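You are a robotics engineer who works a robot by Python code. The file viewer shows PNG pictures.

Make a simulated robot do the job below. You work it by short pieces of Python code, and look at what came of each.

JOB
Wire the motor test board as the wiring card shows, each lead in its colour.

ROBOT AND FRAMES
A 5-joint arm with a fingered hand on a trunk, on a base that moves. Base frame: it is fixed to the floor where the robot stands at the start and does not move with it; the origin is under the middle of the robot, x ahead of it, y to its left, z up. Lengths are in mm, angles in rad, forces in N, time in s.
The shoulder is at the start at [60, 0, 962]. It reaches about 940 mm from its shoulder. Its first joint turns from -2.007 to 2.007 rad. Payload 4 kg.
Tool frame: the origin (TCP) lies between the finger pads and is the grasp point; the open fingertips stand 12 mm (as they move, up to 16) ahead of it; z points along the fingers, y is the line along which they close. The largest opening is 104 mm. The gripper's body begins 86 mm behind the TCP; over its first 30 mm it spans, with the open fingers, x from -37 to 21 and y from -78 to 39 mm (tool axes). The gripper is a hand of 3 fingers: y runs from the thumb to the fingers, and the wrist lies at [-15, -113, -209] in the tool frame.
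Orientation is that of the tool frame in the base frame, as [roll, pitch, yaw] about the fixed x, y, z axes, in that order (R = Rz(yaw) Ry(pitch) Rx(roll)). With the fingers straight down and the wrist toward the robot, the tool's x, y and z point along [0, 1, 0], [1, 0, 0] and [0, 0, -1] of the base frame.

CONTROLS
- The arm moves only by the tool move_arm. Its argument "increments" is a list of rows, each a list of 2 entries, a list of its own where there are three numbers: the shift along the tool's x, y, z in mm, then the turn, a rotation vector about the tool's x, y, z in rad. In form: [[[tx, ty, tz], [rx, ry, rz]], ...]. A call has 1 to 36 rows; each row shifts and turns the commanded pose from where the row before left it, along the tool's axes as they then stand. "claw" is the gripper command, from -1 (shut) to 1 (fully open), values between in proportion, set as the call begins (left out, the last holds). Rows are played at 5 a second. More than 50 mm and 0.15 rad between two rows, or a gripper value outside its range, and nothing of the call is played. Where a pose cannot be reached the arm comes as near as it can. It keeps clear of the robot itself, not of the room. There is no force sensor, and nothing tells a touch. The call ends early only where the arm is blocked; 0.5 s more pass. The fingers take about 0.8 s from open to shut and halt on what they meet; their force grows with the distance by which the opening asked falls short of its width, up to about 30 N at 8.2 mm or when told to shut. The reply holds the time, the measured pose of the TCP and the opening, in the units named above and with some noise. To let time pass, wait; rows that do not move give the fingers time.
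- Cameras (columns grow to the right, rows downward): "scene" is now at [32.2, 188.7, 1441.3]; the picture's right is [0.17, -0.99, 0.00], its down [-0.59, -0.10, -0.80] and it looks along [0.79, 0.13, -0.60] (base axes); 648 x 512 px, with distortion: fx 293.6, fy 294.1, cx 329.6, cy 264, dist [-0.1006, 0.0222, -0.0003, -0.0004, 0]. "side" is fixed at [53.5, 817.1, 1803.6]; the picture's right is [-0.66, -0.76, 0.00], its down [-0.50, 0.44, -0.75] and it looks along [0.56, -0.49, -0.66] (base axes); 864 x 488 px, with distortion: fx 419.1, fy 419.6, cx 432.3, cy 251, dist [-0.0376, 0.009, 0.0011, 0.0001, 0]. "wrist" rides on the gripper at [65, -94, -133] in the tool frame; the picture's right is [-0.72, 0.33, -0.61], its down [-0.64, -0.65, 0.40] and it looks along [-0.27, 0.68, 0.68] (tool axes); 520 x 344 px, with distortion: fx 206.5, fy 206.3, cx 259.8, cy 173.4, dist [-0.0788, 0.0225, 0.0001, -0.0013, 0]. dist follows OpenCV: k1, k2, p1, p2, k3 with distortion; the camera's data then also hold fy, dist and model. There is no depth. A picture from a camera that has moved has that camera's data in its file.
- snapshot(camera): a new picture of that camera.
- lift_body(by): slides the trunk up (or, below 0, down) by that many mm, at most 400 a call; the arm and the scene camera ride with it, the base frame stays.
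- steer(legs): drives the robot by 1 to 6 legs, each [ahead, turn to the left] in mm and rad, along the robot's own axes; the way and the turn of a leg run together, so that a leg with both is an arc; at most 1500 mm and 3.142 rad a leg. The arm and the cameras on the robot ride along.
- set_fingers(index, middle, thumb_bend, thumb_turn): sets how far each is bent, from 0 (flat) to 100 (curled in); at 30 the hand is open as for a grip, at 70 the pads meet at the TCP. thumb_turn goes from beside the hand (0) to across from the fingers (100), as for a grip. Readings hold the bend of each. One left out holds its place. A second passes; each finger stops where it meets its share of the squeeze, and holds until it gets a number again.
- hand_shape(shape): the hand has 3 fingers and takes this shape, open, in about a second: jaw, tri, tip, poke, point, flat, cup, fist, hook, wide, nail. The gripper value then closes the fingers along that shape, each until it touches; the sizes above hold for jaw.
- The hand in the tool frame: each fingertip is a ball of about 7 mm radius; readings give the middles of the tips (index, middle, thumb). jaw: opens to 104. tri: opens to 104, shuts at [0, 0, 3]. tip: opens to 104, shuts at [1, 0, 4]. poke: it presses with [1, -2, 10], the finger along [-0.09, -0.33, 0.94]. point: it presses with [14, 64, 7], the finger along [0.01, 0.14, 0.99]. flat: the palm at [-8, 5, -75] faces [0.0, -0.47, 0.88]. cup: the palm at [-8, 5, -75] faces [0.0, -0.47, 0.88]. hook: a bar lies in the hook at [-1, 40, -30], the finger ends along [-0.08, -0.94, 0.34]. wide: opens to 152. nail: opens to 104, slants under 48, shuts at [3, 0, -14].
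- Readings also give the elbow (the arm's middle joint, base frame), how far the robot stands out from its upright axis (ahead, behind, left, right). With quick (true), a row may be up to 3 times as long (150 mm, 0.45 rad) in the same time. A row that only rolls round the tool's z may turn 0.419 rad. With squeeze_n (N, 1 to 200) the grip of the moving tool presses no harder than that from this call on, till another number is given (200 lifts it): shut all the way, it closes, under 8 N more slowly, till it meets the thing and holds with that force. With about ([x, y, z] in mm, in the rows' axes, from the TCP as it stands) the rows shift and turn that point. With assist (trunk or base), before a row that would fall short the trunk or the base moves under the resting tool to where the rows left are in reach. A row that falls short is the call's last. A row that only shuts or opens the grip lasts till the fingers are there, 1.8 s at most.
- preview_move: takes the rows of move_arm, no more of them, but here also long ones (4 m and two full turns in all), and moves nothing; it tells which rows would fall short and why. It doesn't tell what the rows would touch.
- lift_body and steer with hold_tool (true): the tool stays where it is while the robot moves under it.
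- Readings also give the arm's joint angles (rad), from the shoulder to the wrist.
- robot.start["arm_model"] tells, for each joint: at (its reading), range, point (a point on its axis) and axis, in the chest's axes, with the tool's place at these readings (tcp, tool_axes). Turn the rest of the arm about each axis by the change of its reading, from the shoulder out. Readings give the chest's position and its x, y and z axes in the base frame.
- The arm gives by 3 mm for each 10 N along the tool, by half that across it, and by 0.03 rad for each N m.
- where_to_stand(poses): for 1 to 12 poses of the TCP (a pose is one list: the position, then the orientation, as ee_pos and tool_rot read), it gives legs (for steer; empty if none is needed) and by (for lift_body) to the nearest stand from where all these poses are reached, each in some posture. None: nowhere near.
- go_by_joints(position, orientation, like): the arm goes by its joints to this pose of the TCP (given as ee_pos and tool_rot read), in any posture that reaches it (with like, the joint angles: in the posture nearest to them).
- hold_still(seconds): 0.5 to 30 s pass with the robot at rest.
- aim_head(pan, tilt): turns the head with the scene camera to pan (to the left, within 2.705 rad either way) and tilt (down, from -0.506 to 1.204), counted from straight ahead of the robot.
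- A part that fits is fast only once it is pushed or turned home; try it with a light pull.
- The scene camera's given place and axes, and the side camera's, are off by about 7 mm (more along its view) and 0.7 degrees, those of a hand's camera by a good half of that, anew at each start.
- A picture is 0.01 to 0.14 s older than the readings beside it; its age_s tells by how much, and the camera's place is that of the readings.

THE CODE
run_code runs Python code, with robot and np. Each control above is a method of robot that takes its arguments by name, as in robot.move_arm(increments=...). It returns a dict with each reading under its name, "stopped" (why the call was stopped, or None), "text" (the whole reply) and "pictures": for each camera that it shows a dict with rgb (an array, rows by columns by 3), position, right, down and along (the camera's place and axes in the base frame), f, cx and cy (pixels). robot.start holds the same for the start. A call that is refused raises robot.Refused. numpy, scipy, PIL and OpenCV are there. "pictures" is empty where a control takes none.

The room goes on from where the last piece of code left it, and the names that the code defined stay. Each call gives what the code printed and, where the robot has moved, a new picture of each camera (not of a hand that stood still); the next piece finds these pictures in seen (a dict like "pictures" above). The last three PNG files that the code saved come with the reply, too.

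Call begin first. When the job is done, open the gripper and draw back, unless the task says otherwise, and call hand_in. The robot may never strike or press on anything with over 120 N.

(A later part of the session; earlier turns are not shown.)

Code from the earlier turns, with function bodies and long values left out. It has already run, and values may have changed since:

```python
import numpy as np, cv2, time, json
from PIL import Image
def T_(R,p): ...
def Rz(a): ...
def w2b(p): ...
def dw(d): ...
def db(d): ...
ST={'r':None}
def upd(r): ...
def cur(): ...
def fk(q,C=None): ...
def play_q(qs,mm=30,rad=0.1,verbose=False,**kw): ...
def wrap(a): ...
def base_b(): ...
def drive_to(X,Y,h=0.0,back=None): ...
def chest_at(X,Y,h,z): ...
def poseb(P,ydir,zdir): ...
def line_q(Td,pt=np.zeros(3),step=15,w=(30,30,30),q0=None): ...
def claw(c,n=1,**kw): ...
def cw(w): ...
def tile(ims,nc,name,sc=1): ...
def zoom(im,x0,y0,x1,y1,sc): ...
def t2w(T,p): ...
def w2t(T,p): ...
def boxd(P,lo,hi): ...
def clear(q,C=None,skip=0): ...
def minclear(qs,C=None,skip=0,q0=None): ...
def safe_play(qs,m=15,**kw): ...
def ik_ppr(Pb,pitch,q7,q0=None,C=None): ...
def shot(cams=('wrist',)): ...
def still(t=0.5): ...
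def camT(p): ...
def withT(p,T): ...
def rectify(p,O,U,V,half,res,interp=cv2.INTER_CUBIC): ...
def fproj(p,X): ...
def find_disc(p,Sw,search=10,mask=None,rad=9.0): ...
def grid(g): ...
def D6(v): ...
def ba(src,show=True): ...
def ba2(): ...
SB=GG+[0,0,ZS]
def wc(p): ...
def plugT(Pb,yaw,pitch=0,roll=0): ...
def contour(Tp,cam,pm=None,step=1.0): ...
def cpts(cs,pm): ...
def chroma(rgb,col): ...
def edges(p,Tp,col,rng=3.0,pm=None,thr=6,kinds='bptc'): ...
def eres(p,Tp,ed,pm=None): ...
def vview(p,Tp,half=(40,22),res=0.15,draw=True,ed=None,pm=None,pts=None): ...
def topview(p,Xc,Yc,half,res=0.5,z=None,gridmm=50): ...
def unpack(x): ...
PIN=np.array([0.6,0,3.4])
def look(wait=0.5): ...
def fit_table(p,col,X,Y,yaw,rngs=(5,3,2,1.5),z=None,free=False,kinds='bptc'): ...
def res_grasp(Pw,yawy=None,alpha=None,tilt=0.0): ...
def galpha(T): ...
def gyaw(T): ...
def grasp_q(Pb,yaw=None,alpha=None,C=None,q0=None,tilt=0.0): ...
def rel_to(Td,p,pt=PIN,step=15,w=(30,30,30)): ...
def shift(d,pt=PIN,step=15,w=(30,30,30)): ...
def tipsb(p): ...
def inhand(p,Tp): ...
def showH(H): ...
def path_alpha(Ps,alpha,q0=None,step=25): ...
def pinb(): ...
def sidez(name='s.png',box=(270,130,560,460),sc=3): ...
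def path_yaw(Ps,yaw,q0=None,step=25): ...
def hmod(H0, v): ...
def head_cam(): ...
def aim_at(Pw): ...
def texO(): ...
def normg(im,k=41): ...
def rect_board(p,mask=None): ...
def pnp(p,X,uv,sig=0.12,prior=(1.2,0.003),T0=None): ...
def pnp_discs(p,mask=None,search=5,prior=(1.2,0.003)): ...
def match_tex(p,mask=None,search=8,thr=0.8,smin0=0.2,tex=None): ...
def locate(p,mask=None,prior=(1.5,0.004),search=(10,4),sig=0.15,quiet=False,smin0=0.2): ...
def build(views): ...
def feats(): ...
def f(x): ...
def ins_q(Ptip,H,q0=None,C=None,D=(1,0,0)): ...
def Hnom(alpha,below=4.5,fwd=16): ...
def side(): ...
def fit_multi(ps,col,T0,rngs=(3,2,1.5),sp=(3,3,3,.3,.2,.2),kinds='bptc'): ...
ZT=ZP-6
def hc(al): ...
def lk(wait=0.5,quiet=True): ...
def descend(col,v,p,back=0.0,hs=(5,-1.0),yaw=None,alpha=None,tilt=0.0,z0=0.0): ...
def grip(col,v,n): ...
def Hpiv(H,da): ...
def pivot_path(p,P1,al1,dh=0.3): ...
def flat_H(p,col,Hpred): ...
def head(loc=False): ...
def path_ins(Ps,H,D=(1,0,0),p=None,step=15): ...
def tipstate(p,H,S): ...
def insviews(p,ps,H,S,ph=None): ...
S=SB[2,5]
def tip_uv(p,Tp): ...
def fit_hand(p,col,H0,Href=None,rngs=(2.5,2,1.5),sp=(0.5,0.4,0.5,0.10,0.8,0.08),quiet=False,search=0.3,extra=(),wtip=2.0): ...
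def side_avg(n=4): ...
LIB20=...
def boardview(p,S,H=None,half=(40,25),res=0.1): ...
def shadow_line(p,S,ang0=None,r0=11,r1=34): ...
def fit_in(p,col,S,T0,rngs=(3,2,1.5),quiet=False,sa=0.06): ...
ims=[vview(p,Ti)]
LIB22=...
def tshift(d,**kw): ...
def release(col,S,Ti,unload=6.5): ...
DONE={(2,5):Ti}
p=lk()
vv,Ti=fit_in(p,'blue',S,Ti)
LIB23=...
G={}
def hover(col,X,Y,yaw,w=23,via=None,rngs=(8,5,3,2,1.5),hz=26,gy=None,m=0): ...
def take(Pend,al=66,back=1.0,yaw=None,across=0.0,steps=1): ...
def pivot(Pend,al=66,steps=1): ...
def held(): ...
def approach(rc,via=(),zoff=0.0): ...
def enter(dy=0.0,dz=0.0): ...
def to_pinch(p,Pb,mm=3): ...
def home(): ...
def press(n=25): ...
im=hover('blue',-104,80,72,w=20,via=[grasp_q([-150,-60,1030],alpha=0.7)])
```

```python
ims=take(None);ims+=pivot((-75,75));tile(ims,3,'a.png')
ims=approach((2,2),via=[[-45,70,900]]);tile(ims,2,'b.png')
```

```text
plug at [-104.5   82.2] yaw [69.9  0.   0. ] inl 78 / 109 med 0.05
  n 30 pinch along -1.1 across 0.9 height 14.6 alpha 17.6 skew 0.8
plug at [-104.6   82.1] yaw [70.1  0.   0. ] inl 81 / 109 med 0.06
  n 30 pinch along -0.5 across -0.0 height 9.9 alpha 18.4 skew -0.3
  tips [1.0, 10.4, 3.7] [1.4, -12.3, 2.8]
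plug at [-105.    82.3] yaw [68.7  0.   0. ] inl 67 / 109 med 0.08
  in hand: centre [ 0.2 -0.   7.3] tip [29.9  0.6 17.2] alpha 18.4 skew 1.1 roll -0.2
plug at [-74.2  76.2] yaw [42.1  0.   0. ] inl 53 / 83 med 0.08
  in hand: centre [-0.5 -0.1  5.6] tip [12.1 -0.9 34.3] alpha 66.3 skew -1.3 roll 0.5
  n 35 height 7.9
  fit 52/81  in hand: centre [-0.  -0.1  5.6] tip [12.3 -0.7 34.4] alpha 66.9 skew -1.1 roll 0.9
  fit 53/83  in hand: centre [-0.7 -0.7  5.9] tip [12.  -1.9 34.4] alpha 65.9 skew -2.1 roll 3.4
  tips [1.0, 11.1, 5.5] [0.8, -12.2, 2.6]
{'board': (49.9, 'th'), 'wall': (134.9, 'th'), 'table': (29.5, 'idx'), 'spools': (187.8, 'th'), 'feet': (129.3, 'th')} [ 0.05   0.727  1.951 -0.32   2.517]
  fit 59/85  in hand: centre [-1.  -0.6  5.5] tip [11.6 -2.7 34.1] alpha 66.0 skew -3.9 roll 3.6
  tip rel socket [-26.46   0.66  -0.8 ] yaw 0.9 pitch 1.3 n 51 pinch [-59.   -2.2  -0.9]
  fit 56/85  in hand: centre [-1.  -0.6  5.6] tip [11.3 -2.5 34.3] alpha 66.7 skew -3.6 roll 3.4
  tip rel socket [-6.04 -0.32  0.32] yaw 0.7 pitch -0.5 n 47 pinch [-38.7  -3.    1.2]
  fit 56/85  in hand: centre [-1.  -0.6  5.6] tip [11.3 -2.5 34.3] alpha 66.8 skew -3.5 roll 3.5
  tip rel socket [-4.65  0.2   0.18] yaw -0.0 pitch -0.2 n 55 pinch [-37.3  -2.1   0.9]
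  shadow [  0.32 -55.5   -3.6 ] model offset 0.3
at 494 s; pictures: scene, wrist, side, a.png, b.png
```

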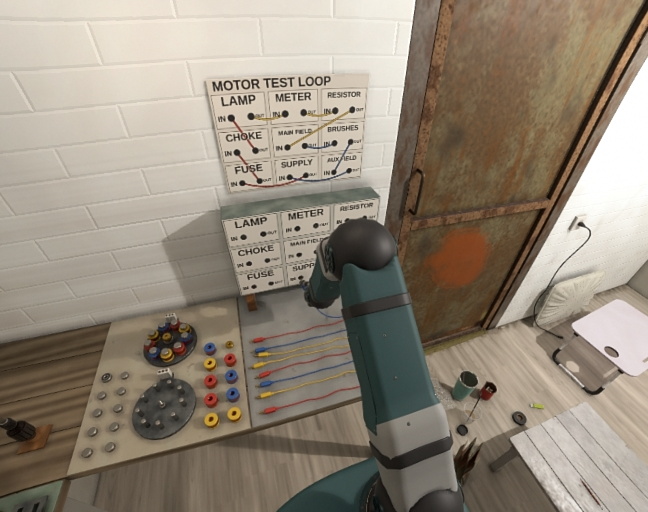

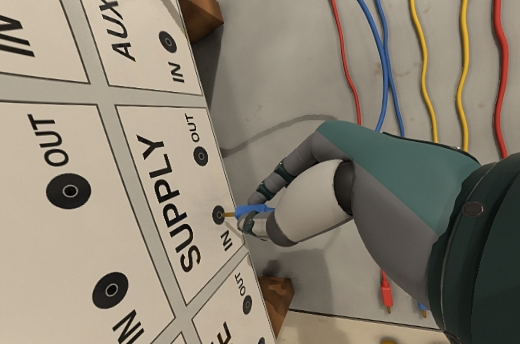

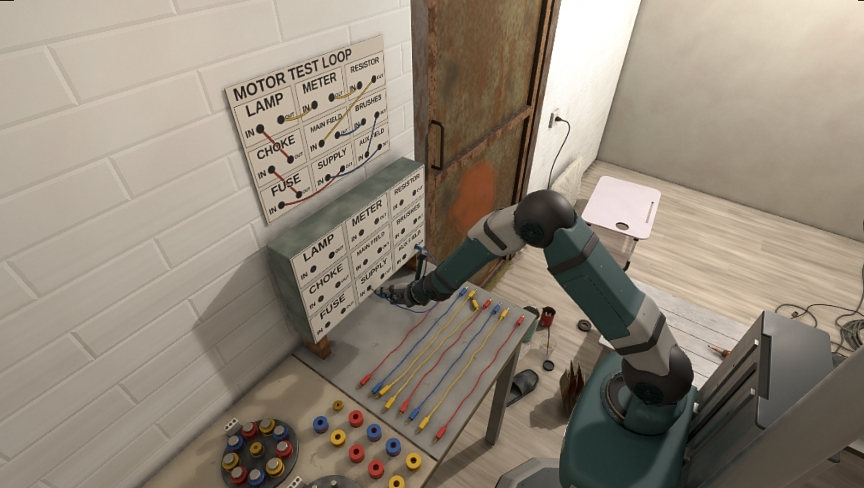

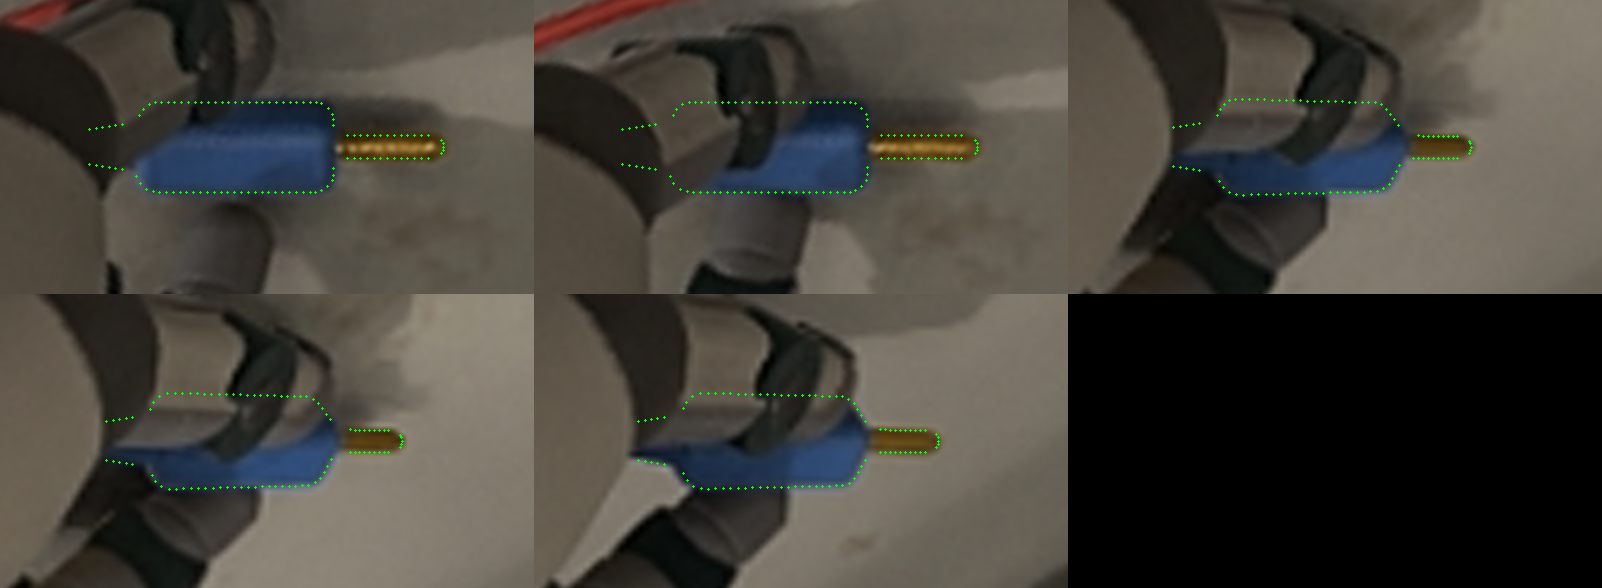

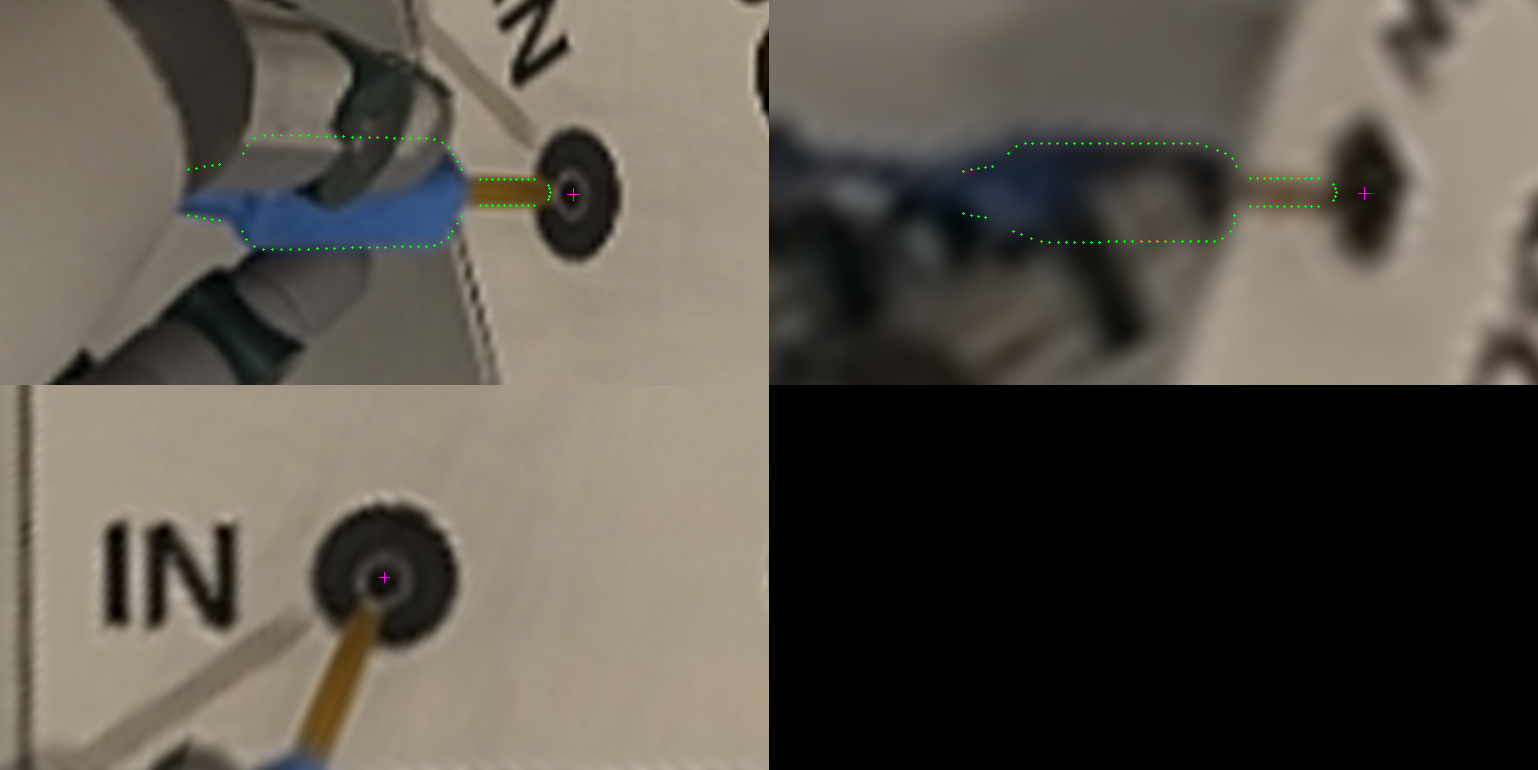

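```python
LIB20=LIB20.replace("np.arange(-70,-5,0.5)","np.arange(-45,-12,0.5)");exec(LIB20)
ims=enter();tile(ims,3,'a.png')
if G['vv'][0]<14.5:
    ims=home();tile(ims,2,'b.png')
sidez()
```

```text
tip rel socket [-1.72  0.91 -0.31] yaw 0.0 pitch -0.2 n 49 pinch [-34.4  -1.4   0.4]
  tip rel socket [-1.93 -0.02 -0.47] yaw -0.0 pitch -0.2 n 49 pinch [-34.6  -2.4   0.2]
  tip rel socket [3.58 0.08 0.15] yaw -0.0 pitch -0.2 n 41 pinch [-29.1  -2.3   0.9]
  in socket: gap 13.7 yaw -0.2 pitch -0.8 roll 65 off [-0. -0.] inl 47 pinch [-29.1  -2.3   0.9]
  in socket: gap 11.3 yaw 3.5 pitch -0.5 roll 65 off [-0.2 -0. ] inl 38 pinch [-25.6  -3.4   0.1]
  in socket: gap 7.0 yaw 2.9 pitch 0.8 roll 67 off [-0.1 -0. ] inl 36 pinch [-22.   -3.2   0.7]
  in socket: gap 6.7 yaw 0.2 pitch 2.6 roll 67 off [-0. -0.] inl 48 pinch [-21.8  -2.1   0.8]
  in socket: gap 7.2 yaw -0.2 pitch 2.2 roll 62 off [-0. -0.] inl 57 pinch [-28.4  -0.5   0.7]
  in socket: gap 6.9 yaw -2.0 pitch 1.9 roll 63 off [-0. -0.] inl 38 pinch [-28.8  -1.   -0.1]
  in socket: gap 6.5 yaw -1.2 pitch 2.6 roll 64 off [-0.1 -0. ] inl 41 pinch [-27.4  -1.3  -1.2]
  in socket: gap 5.1 yaw -1.5 pitch 2.8 roll 63 off [-0.1 -0. ] inl 39 pinch [-25.8  -1.5  -0.5]
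  in socket: gap 0.6 yaw -2.4 pitch 2.6 roll 63 off [0. 0.] inl 39 pinch [-21.6  -1.2   0.1]
  lag 3.8 [[0.2, 10.4, 4.4], [-9.3, -1.4, -58.3], [-0.5, -9.7, 2.4]]
  in socket: gap -0.0 yaw -0.3 pitch 1.8 roll 62 off [ 0. -0.] inl 49 pinch [-23.2  -1.8  -0.3]
at 519 s; pictures: scene, wrist, side, a.png, b.png, s.png
```

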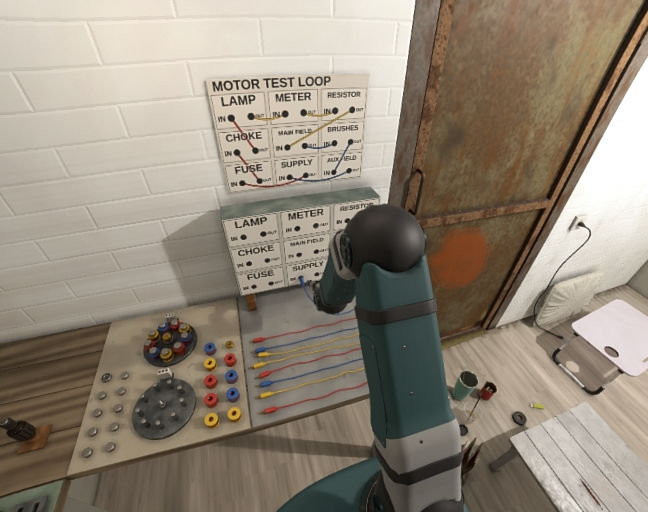

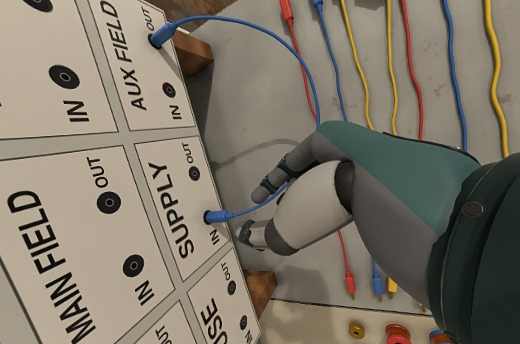

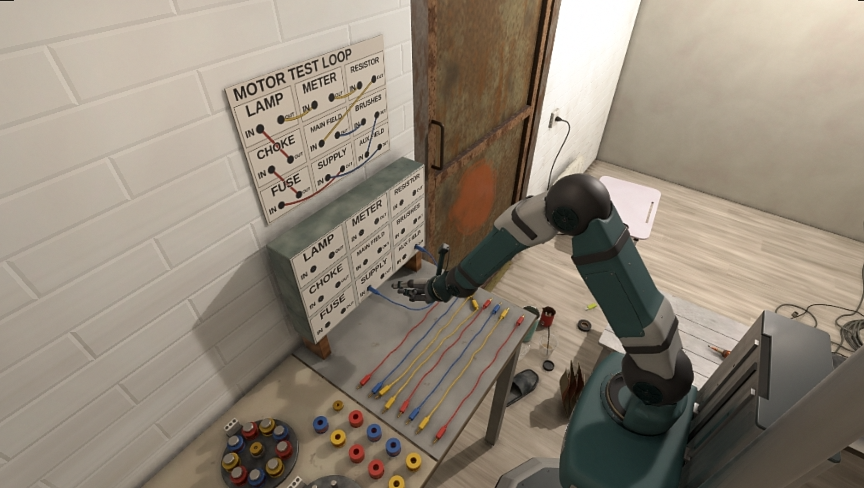

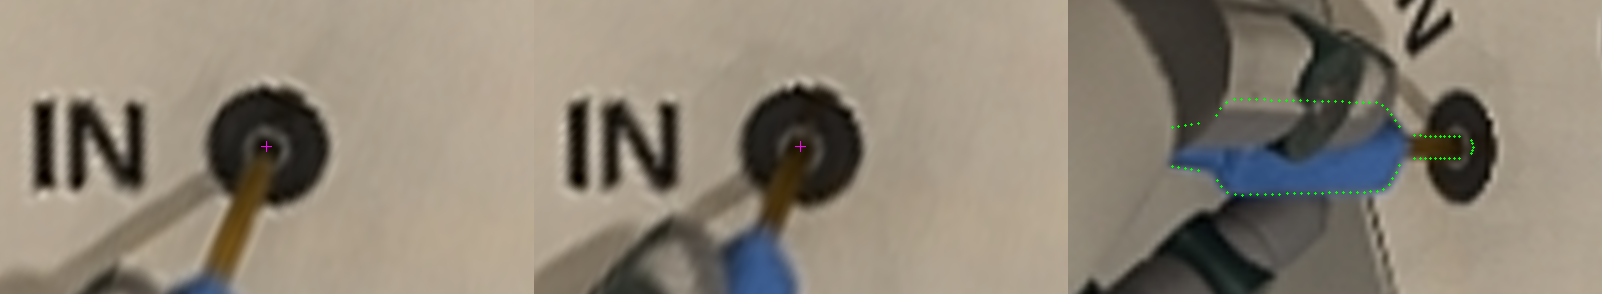

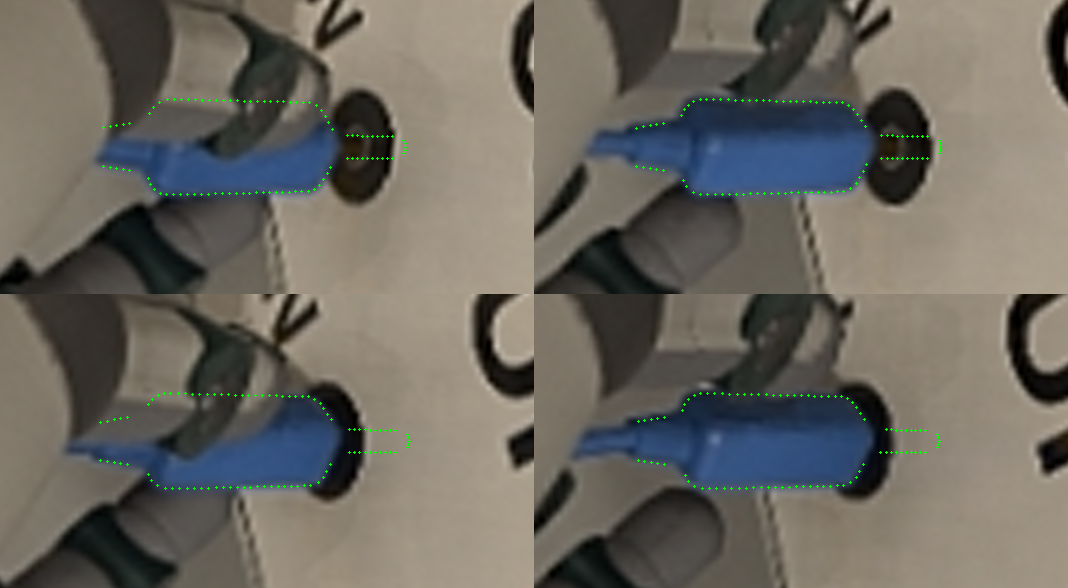

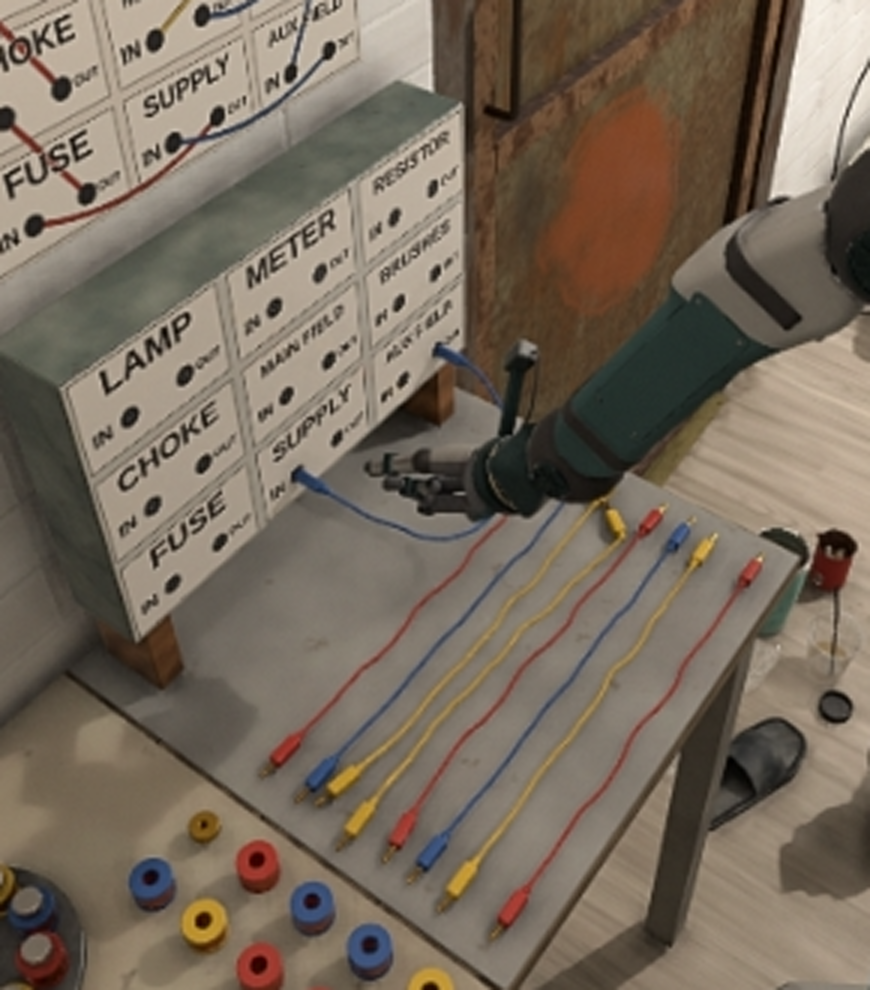

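```python
play_q(shift([-20,0,40]))
im=hover('red',-130,206,90,via=[grasp_q([-150,120,1020],alpha=0.6)])
ims=[im]+take(None);ims+=pivot((-85,200));tile(ims,3,'a.png')
```

```text
alpha 12 {'board': (87.3, 'mcp'), 'wall': (172.3, 'mcp'), 'table': (27.8, 'idx'), 'spools': (64.0, 'idx'), 'feet': (90.3, 'pip')}
plug at [-129.8  206.4] yaw [90.2  0.   0. ] inl 72 / 108 med 0.08
plug at [-129.6  206.4] yaw [90.2  0.   0. ] inl 84 / 109 med 0.07
  n 28 pinch along -1.2 across 0.3 height 14.2 alpha 11.5 skew 0.1
plug at [-129.6  206.5] yaw [90.  0.  0.] inl 85 / 109 med 0.09
  n 21 pinch along -1.0 across -1.0 height 9.6 alpha 11.5 skew 0.1
  tips [0.7, 8.6, 5.1] [-0.3, -14.3, 3.2]
plug at [-130.7  206.7] yaw [93.3  0.   0. ] inl 70 / 108 med 0.09
  in hand: centre [ 1.1 -2.   7.1] tip [31.7 -3.7 13.4] alpha 11.6 skew -3.1 roll -0.2
plug at [-84.6 201.6] yaw [56.3  0.   0. ] inl 57 / 86 med 0.08
  in hand: centre [ 0.4 -2.8  6.6] tip [13.1 -5.2 35.1] alpha 66.0 skew -4.5 roll -0.0
  n 12 height 7.4
  fit 56/83  in hand: centre [ 0.  -3.   6.6] tip [12.1 -5.6 35.4] alpha 67.2 skew -4.8 roll 1.5
  fit 61/85  in hand: centre [ 0.7 -3.4  6.6] tip [12.8 -8.8 35. ] alpha 66.8 skew -10.0 roll 3.0
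  tips [3.9, 5.8, 5.0] [0.9, -10.5, 3.4]
at 548 s; pictures: scene, wrist, side, a.png
```

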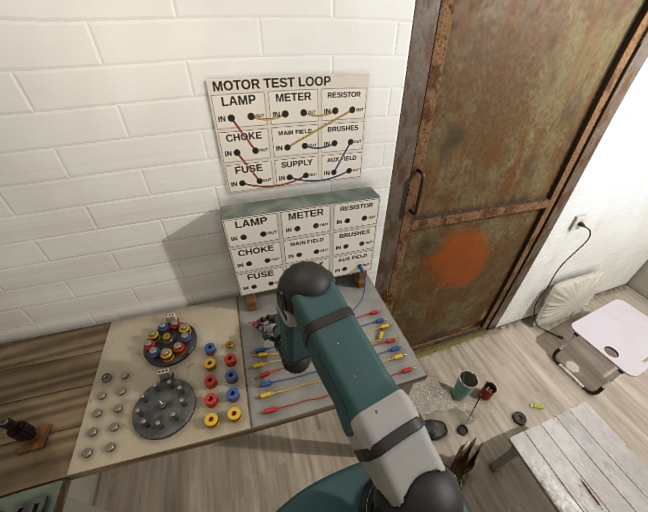

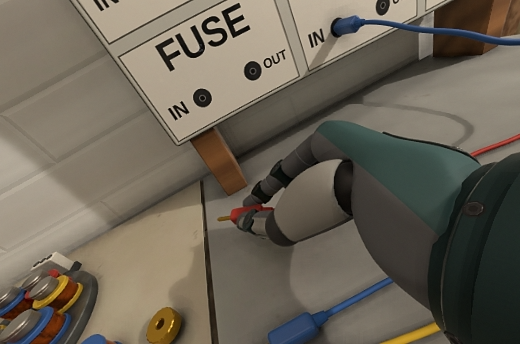

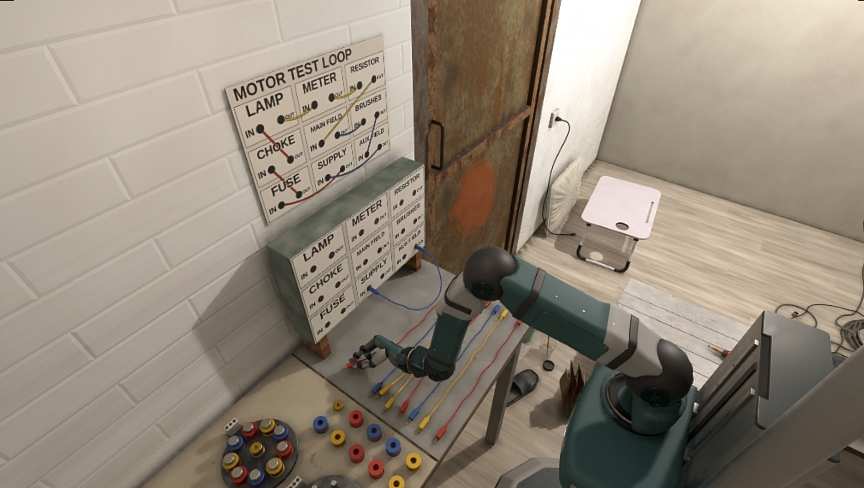

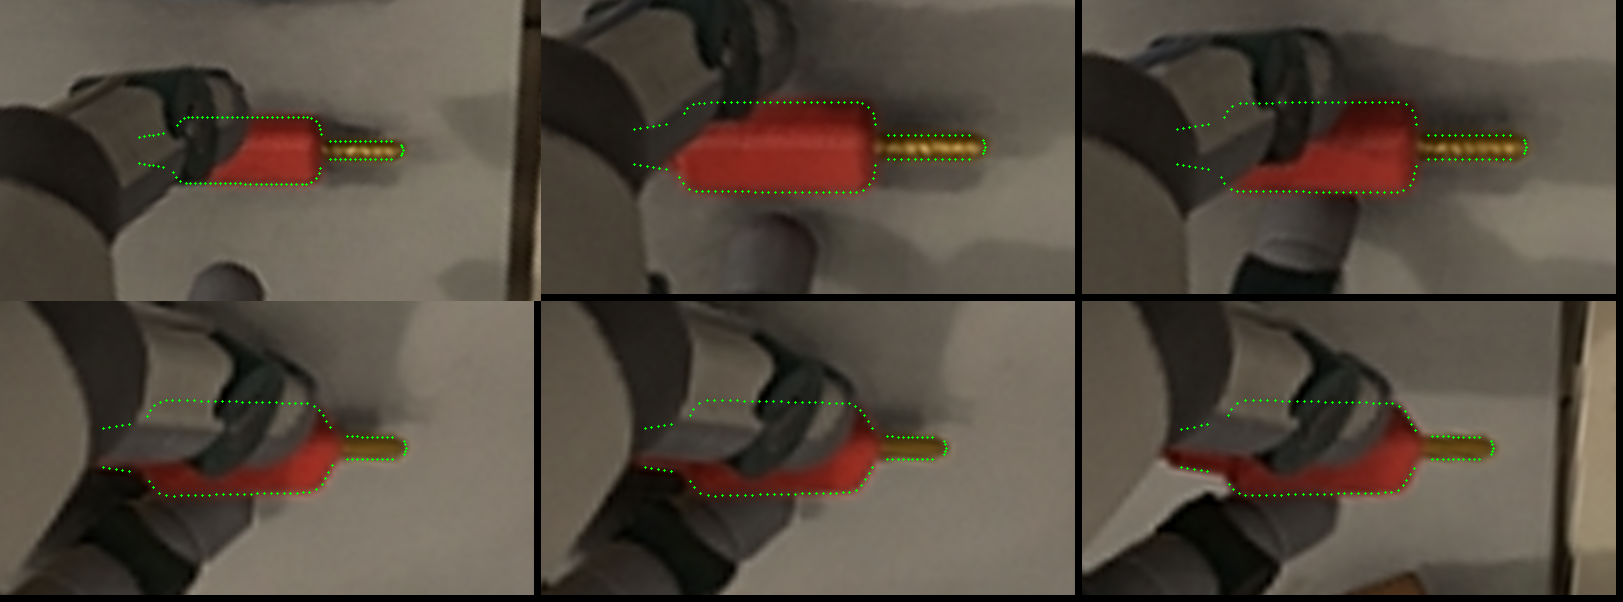

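```python
r=claw(-1,squeeze_n=5);print(r['fingertips'],r['bend'],r['width'])
p=lk();to_pinch(p,[-85,200,ZT+10.5],mm=8);p=lk();print(p['r']['fingertips']);ims=[vview(p,p['Tt']@G['H'])]
claw(cw(21),n=2);play_q(shift([0,0,3]));p=lk(0.8);v,Tp=fit_table(p,'red',-84,201,np.radians(58),rngs=(8,5,3,2,1.5));ims.append(vview(p,Tp));print(gyaw(p['Tt']),galpha(p['Tt']))
tile(ims,2,'a.png')
```

```text
[[1.0, 5.6, 4.3], [-7.8, -2.3, -57.8], [3.6, -10.7, 3.3]] [68.0, 100.0, 67.0, 100.0] 2.1
[[1.0, 6.5, 4.4], [-7.6, -2.5, -57.3], [3.6, -10.7, 3.3]]
plug at [-85.1 205.5] yaw [62.2  0.   0. ] inl 62 / 98 med 0.06
51.98293695028648 65.9368933942111
at 554 s; pictures: scene, wrist, side, a.png
```

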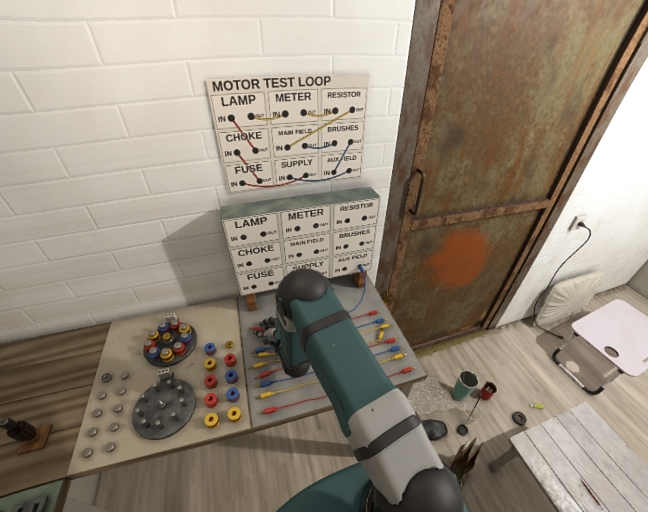

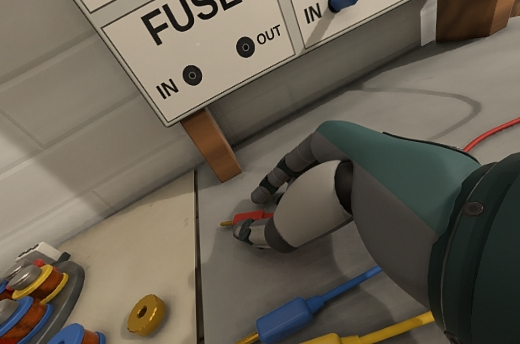

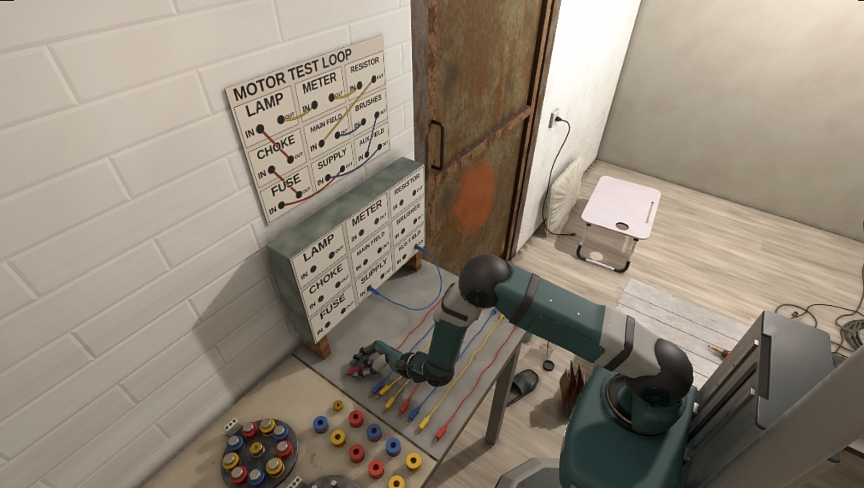

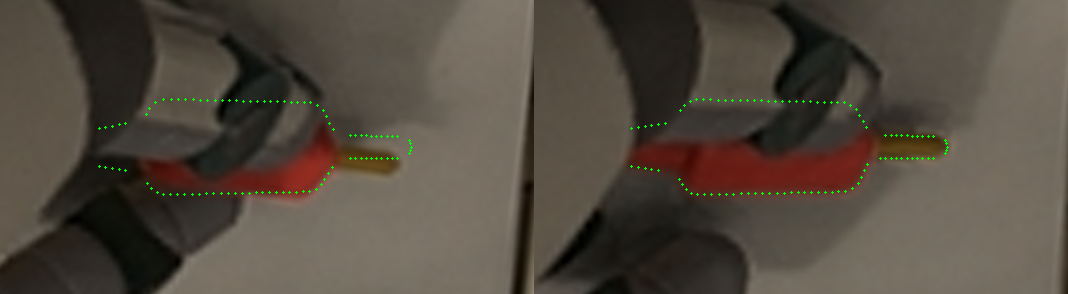

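```python
def tipsview(p,H):
    t=np.array(p['r']['fingertips'])[[0,2]];loc=w2t(H,t);print('  tips in plug frame: index',loc[0].round(1),'thumb',loc[1].round(1),'dist %.1f'%np.linalg.norm(t[0]-t[1]),'bend',p['r']['bend'])
    return vview(p,p['Tt']@H,pts=t2w(p['Tt'],t))
play_q(shift([0,0,8]));p=lk();G.update(col='red',v=v,p=p)
ims=take(None,back=2);ims=[tipsview(G['p'],G['H'])];p,H=G['p'],G['H']
a0=galpha(p['Tt']);safe_play(pivot_path(p,(-85,203),62,dh=0.5),m=-4,mm=6,rad=0.04);p=lk();v,H=flat_H(p,'red',Hpiv(H,np.radians(galpha(p['Tt'])-a0)));print(w2b(t2w(p['Tt'],PIN))[2]-ZT);ims.append(tipsview(p,H))
play_q(shift([0,0,-1.5]));p=lk();v,H=flat_H(p,'red',H);print(w2b(t2w(p['Tt'],PIN))[2]-ZT);ims.append(tipsview(p,H));Hr=H
claw(-1,squeeze_n=7);p=lk(1);v,H=flat_H(p,'red',H);ims.append(tipsview(p,H));Hr=H
play_q(shift([0,0,15]),mm=6);p=lk();H=fit_hand(p,'red',H,Hr);ims.append(tipsview(p,H))
p=lk(3);H=fit_hand(p,'red',H,Hr);ims.append(tipsview(p,H))
tile(ims,3,'a.png')
```

```text
plug at [-85.3 205.4] yaw [62.5  0.   0. ] inl 74 / 103 med 0.07
  n 15 pinch along -1.4 across 0.1 height 11.6 alpha 40.3 skew -0.3
plug at [-85.3 205.4] yaw [62.4  0.   0. ] inl 73 / 103 med 0.06
  n 15 pinch along -1.4 across 0.5 height 10.5 alpha 39.8 skew 0.2
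  tips [1.4, 9.3, 4.3] [1.0, -14.3, 4.2]
plug at [-86.8 206.3] yaw [62.8  0.   0. ] inl 64 / 105 med 0.05
  in hand: centre [-1.1 -1.   7.4] tip [22.9 -1.1 27.5] alpha 39.8 skew -0.2 roll -0.0
  tips in plug frame: index [-15.1 -10.3   4. ] thumb [-15.4  13.3   3.8] dist 23.6 bend [66.0, 97.0, 68.0, 100.0]
plug at [-84.9 203.8] yaw [54.4  0.   0. ] inl 55 / 84 med 0.06
  in hand: centre [-1.3 -1.   6.1] tip [13.4 -1.7 33.7] alpha 62.0 skew -1.3 roll 0.4
8.92836557688804
  tips in plug frame: index [-15.  -11.    2.6] thumb [-15.3  13.3   2.8] dist 24.3 bend [66.0, 98.0, 68.0, 100.0]
plug at [-84.7 203.8] yaw [54.3  0.   0. ] inl 56 / 84 med 0.05
  in hand: centre [-1.  -1.2  6. ] tip [13.6 -1.8 33.7] alpha 62.1 skew -1.1 roll 0.4
8.670157039063838
  tips in plug frame: index [-15.5 -11.1   3.6] thumb [-15.6  11.7   3.8] dist 22.8 bend [66.0, 98.0, 68.0, 100.0]
plug at [-84.7 203.8] yaw [54.  0.  0.] inl 55 / 84 med 0.05
  in hand: centre [-1.1 -1.1  6. ] tip [13.6 -1.5 33.6] alpha 62.0 skew -0.8 roll 0.3
  tips in plug frame: index [-16.3 -10.1   3.1] thumb [-14.8  11.    3.5] dist 21.1 bend [67.0, 100.0, 68.0, 100.0]
  fit 61/89  in hand: centre [-1.2 -1.4  5.9] tip [14.8 -4.4 32.6] alpha 59.0 skew -5.4 roll 3.1
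  tips in plug frame: index [-15.3 -11.5   3.4] thumb [-16.   10.8   2.4] dist 22.4 bend [65.0, 98.0, 67.0, 100.0]
  fit 62/89  in hand: centre [-1.2 -1.4  5.9] tip [14.9 -4.5 32.5] alpha 58.8 skew -5.5 roll 3.0
  tips in plug frame: index [-15.3 -11.5   3.4] thumb [-15.9  10.8   2.4] dist 22.4 bend [65.0, 98.0, 67.0, 100.0]
at 571 s; pictures: scene, wrist, side, a.png
```

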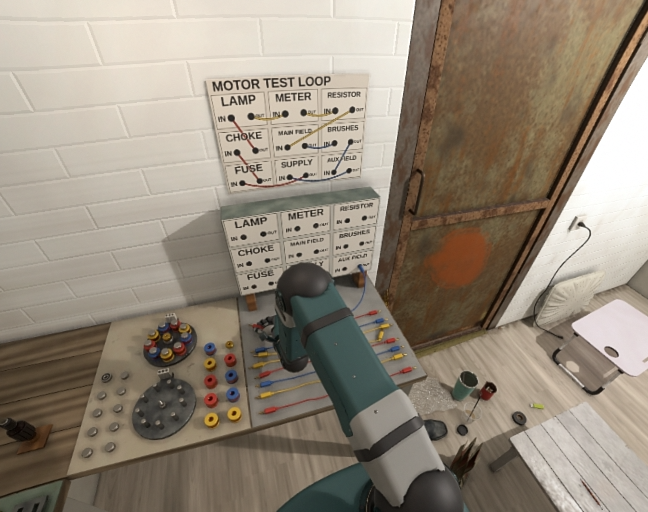

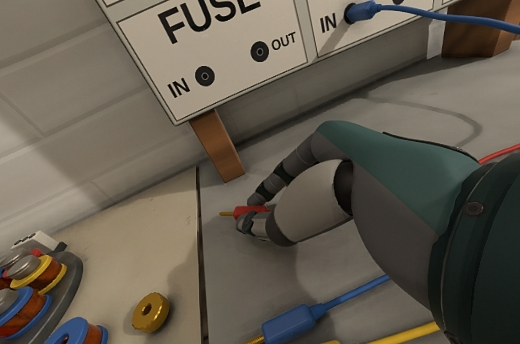

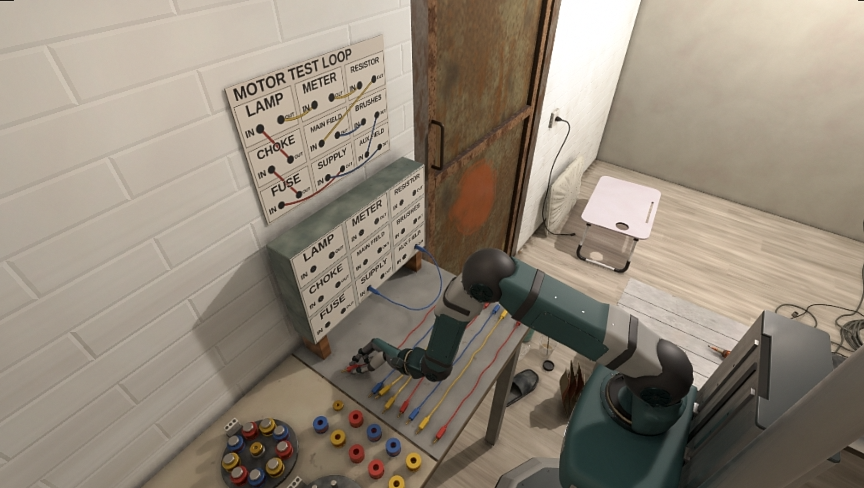

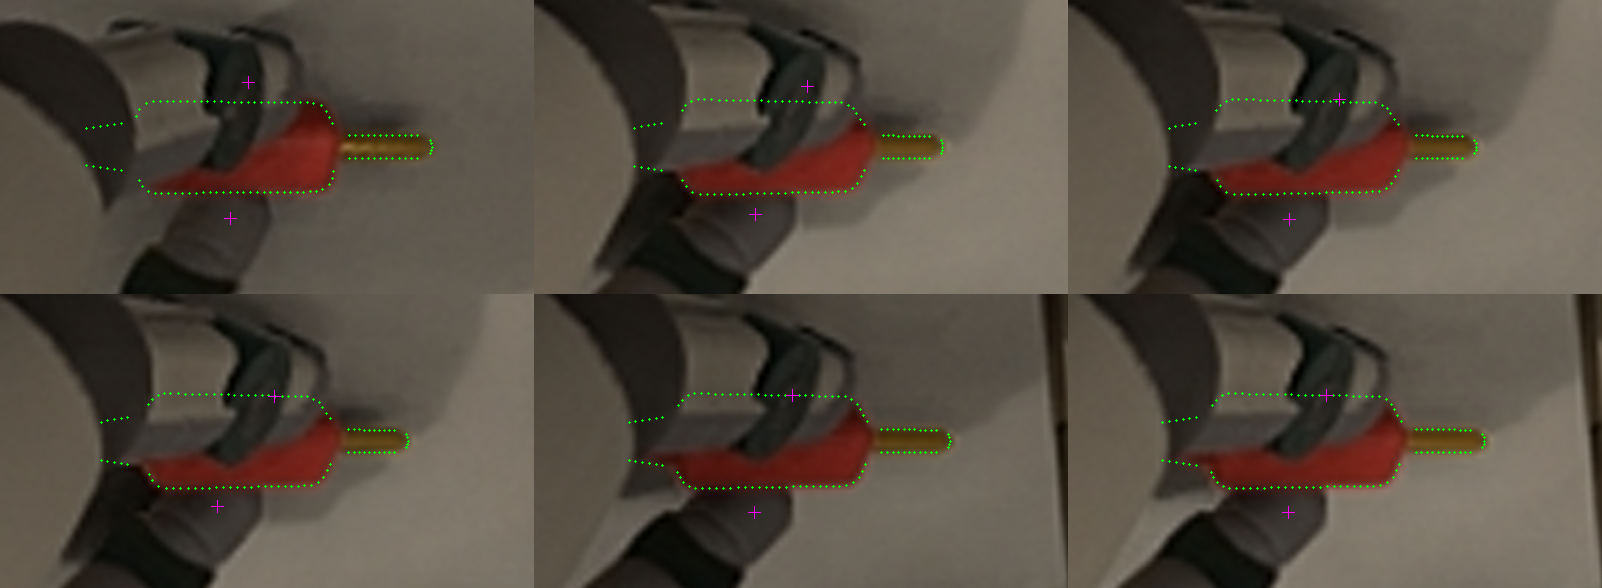

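```python
LIB24=r'''
def carry(Ps,al,mm=12,wait=0.7,m=5):
    qs=path_alpha(Ps,np.radians(al));safe_play(qs,mm=mm,m=m);p=look(wait);H=fit_hand(p,G['col'],G['H'],G['Hr'],search=0.3);G.update(H=H,p=p)
    t=np.array(p['r']['fingertips'])[[0,2]];d=np.linalg.norm(t[0]-t[1]);print('  at',pinb().round(0),'tips dist %.1f'%d)
    im=vview(p,p['Tt']@H)
    if d<18: tile([im],1,'a.png');raise Exception('grip going')
    return im
def arc(Xs,Yc,ts,R=375,Rz_=385,sg=1):
    Xs=np.linspace(Xs[0],Xs[1],len(ts));return [[X,Yc+sg*R*np.cos(t),ZT+Rz_*np.sin(t)] for X,t in zip(Xs,np.radians(ts))]
def tv(name='t.png',Xc=-190,half=(280,200),res=0.7): Image.fromarray(topview(side_avg(2),Xc,0,half,res)).save(name)
'''
exec(LIB24)
G.update(H=H,Hr=Hr,p=p)
ims=[carry([[-150,195,ZT+70]]+arc((-210,-230),-185,[18,30],R=365),72)]
ims.append(carry(arc((-235,-235),-185,[45,60],R=365),85));sidez('b.png')
ims.append(carry(arc((-225,-225),-185,[75],R=365)+[[-215,-90,ZT+450]],90,wait=1.5))
tile(ims,3,'a.png');sidez()
```

```text
Traceback (most recent call last):
  File "code59", line 15, in <module>
    ims=[carry([[-150,195,ZT+70]]+arc((-210,-230),-185,[18,30],R=365),72)]
         ~~~~~^^^^^^^^^^^^^^^^^^^^^^^^^^^^^^^^^^^^^^^^^^^^^^^^^^^^^^^^^^^
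Exception: no grasp pose 7.4
at 571 s; pictures: none, as the robot has not moved
```

```python
play_q(shift([-20,0,25]),mm=8);P0=pinb()
r=upd(robot.steer(legs=[[-90,0]],hold_tool=True));print(base_b(),pinb()-P0,r['stopped']);p=lk(quiet=False);G['H']=fit_hand(p,'red',G['H'],G['Hr'])
ims=[carry([[-150,195,ZT+70]]+arc((-210,-230),-185,[18,30],R=365),72)]
ims.append(carry(arc((-235,-235),-185,[45,60],R=365),85));sidez('b.png')
ims.append(carry(arc((-225,-225),-185,[75],R=365)+[[-215,-90,ZT+450]],90,wait=1.5))
tile(ims,3,'a.png');sidez()
```

```text
[-795.537   18.315    0.041] [-0.231  1.493  1.097] None
  locate: 25/25 med 0.07 tool moved [-1.8  0.5  1.5]
  fit 63/89  in hand: centre [-1.2 -1.5  5.9] tip [15.  -4.4 32.5] alpha 58.8 skew -5.4 roll 3.3
  fit 59/88  in hand: centre [-1.2 -1.3  5.9] tip [15.8 -3.8 32.1] alpha 57.0 skew -4.4 roll 2.3
  at [-230.  132. 1015.] tips dist 22.4
Traceback (most recent call last):
  File "code60", line 5, in <module>
    ims.append(carry(arc((-235,-235),-185,[45,60],R=365),85));sidez('b.png')
               ~~~~~^^^^^^^^^^^^^^^^^^^^^^^^^^^^^^^^^^^^^^^^
Exception: no grasp pose 5.0
at 581 s; pictures: scene, wrist, side
```

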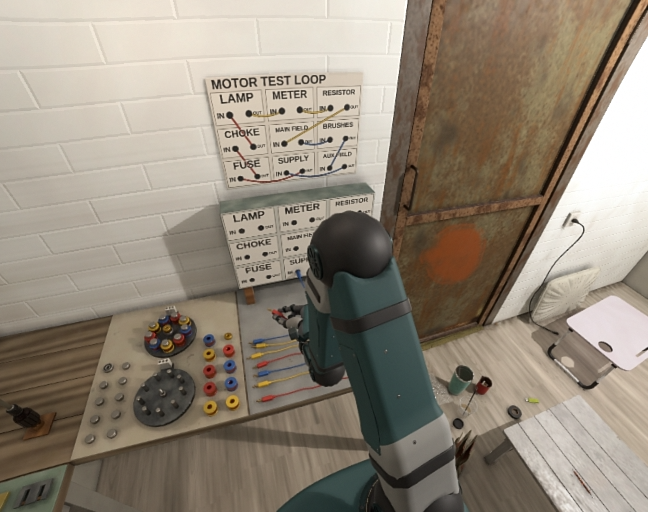

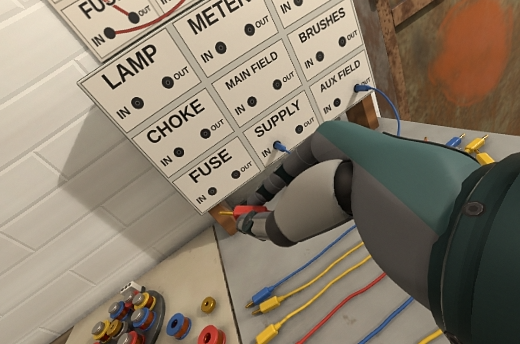

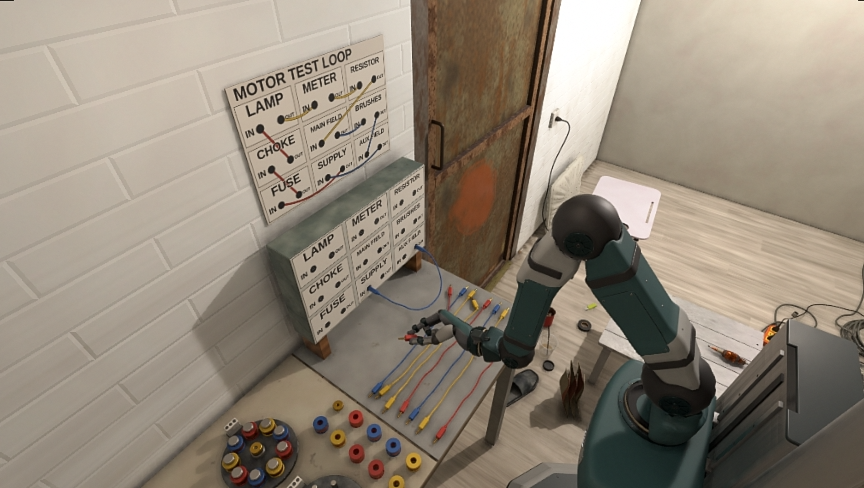

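```python
print(r['text'][:900]);P0=pinb()
r=upd(robot.steer(legs=[[-60,0]],hold_tool=True));print(base_b(),pinb()-P0,r['stopped']);print(r['text'])
```

```text
t: 573.9
ee_pos: [635.4, 562.7, 873.1]
tool_rot: [3.13, -1.081, 1.181]
width: 3.6
shape: tip
bend: [65.0, 98.0, 67.0, 100.0]
fingertips: [[1.6, 10.2, 5.1], [-7.6, -3.6, -54.2], [0.3, -12.0, 2.7]]
joint angles: [-0.178, 1.063, 0.0, 1.838, 0.0, -0.946, 1.257]
elbow: [345.8, 376.5, 1294.8]
trunk travel left (down, up): [-673.0, 317.0]
robot x, y, heading: [4.3, 221.0, 0.284]
stands out: [719.0, 286.0, 326.0, 326.0]
chest position: [8.8, 219.4, 1160.1]
chest axes: [[0.9597, 0.2809, 0.0007], [-0.2809, 0.9597, -0.0001], [-0.0007, -0.0001, 1.0]]
head pan, tilt: [-0.351, 0.702]
cut short: leg 1
[-855.563   16.467    0.041] [-0.807  0.395 -1.397] None
t: 582.8
ee_pos: [527.1, 463.4, 1014.2]
tool_rot: [-3.139, -1.257, 1.043]
width: 3.6
shape: tip
bend: [65.0, 98.0, 67.0, 100.0]
fingertips: [[1.6, 10.2, 5.1], [-7.6, -3.6, -54.2], [0.3, -12.0, 2.7]]
joint angles: [-0.089, 0.654, 0.0, 2.293, 0.0, -1.129, 1.379]
elbow: [227.8, 306.2, 1407.7]
trunk travel left (down, up): [-673.0, 317.0]
robot x, y, heading: [-50.7, 202.0, 0.288]
stands out: [648.0, 286.0, 326.0, 326.0]
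chest position: [-49.0, 203.1, 1159.1]
chest axes: [[0.9597, 0.2809, -0.0006], [-0.2809, 0.9597, -0.0001], [0.0006, 0.0002, 1.0]]
head pan, tilt: [-0.351, 0.702]
at 583 s; pictures: scene, wrist, side
```

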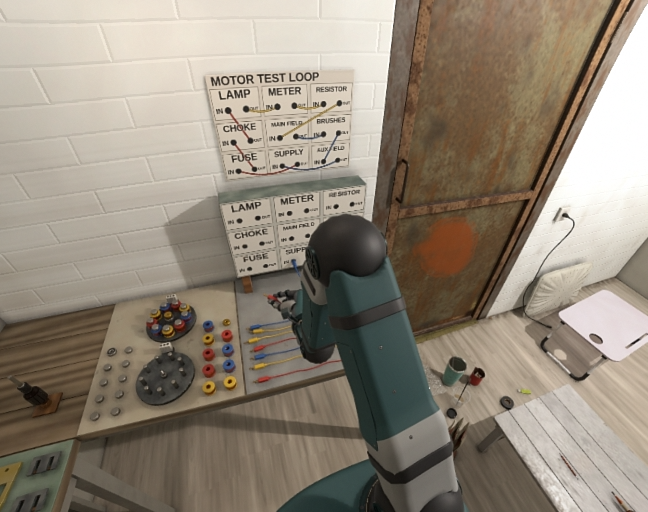

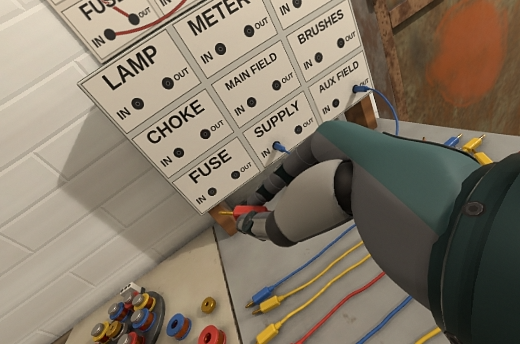

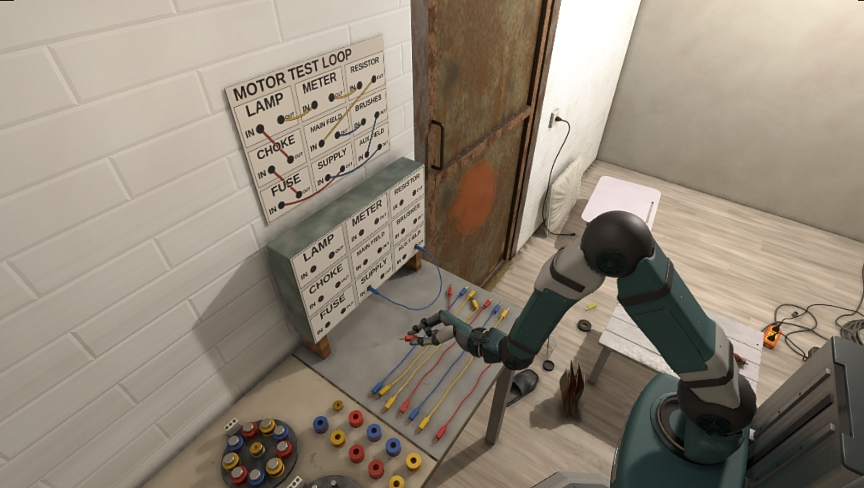

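```python
ims=[carry(arc((-235,-235),-185,[45,60],R=365),85)];sidez('b.png');print(ST['r']['text'][-200:],gyaw(cur()),cur()[2,1])
ims.append(carry(arc((-225,-225),-185,[75],R=365)+[[-215,-90,ZT+450]],90,wait=1.5))
tile(ims,3,'a.png');sidez()
```

```text
fit 62/88  in hand: centre [-1.  -1.5  6.1] tip [16.6 -3.8 31.8] alpha 55.5 skew -4.2 roll 3.2
  at [-237.   -2. 1158.] tips dist 22.4
288]
stands out: [636.0, 286.0, 326.0, 326.0]
chest position: [-49.5, 203.0, 1159.1]
chest axes: [[0.9597, 0.2809, 0.0], [-0.2809, 0.9597, -0.0001], [0.0, 0.0001, 1.0]]
head pan, tilt: [-0.351, 0.702] 31.082798944366232 -0.00013964950685102506
  fit 63/88  in hand: centre [-0.9 -1.5  6.1] tip [17.7 -3.8 31.2] alpha 53.4 skew -4.2 roll 3.1
  at [-215.  -90. 1274.] tips dist 22.4
at 597 s; pictures: scene, wrist, side, b.png, a.png, s.png
```

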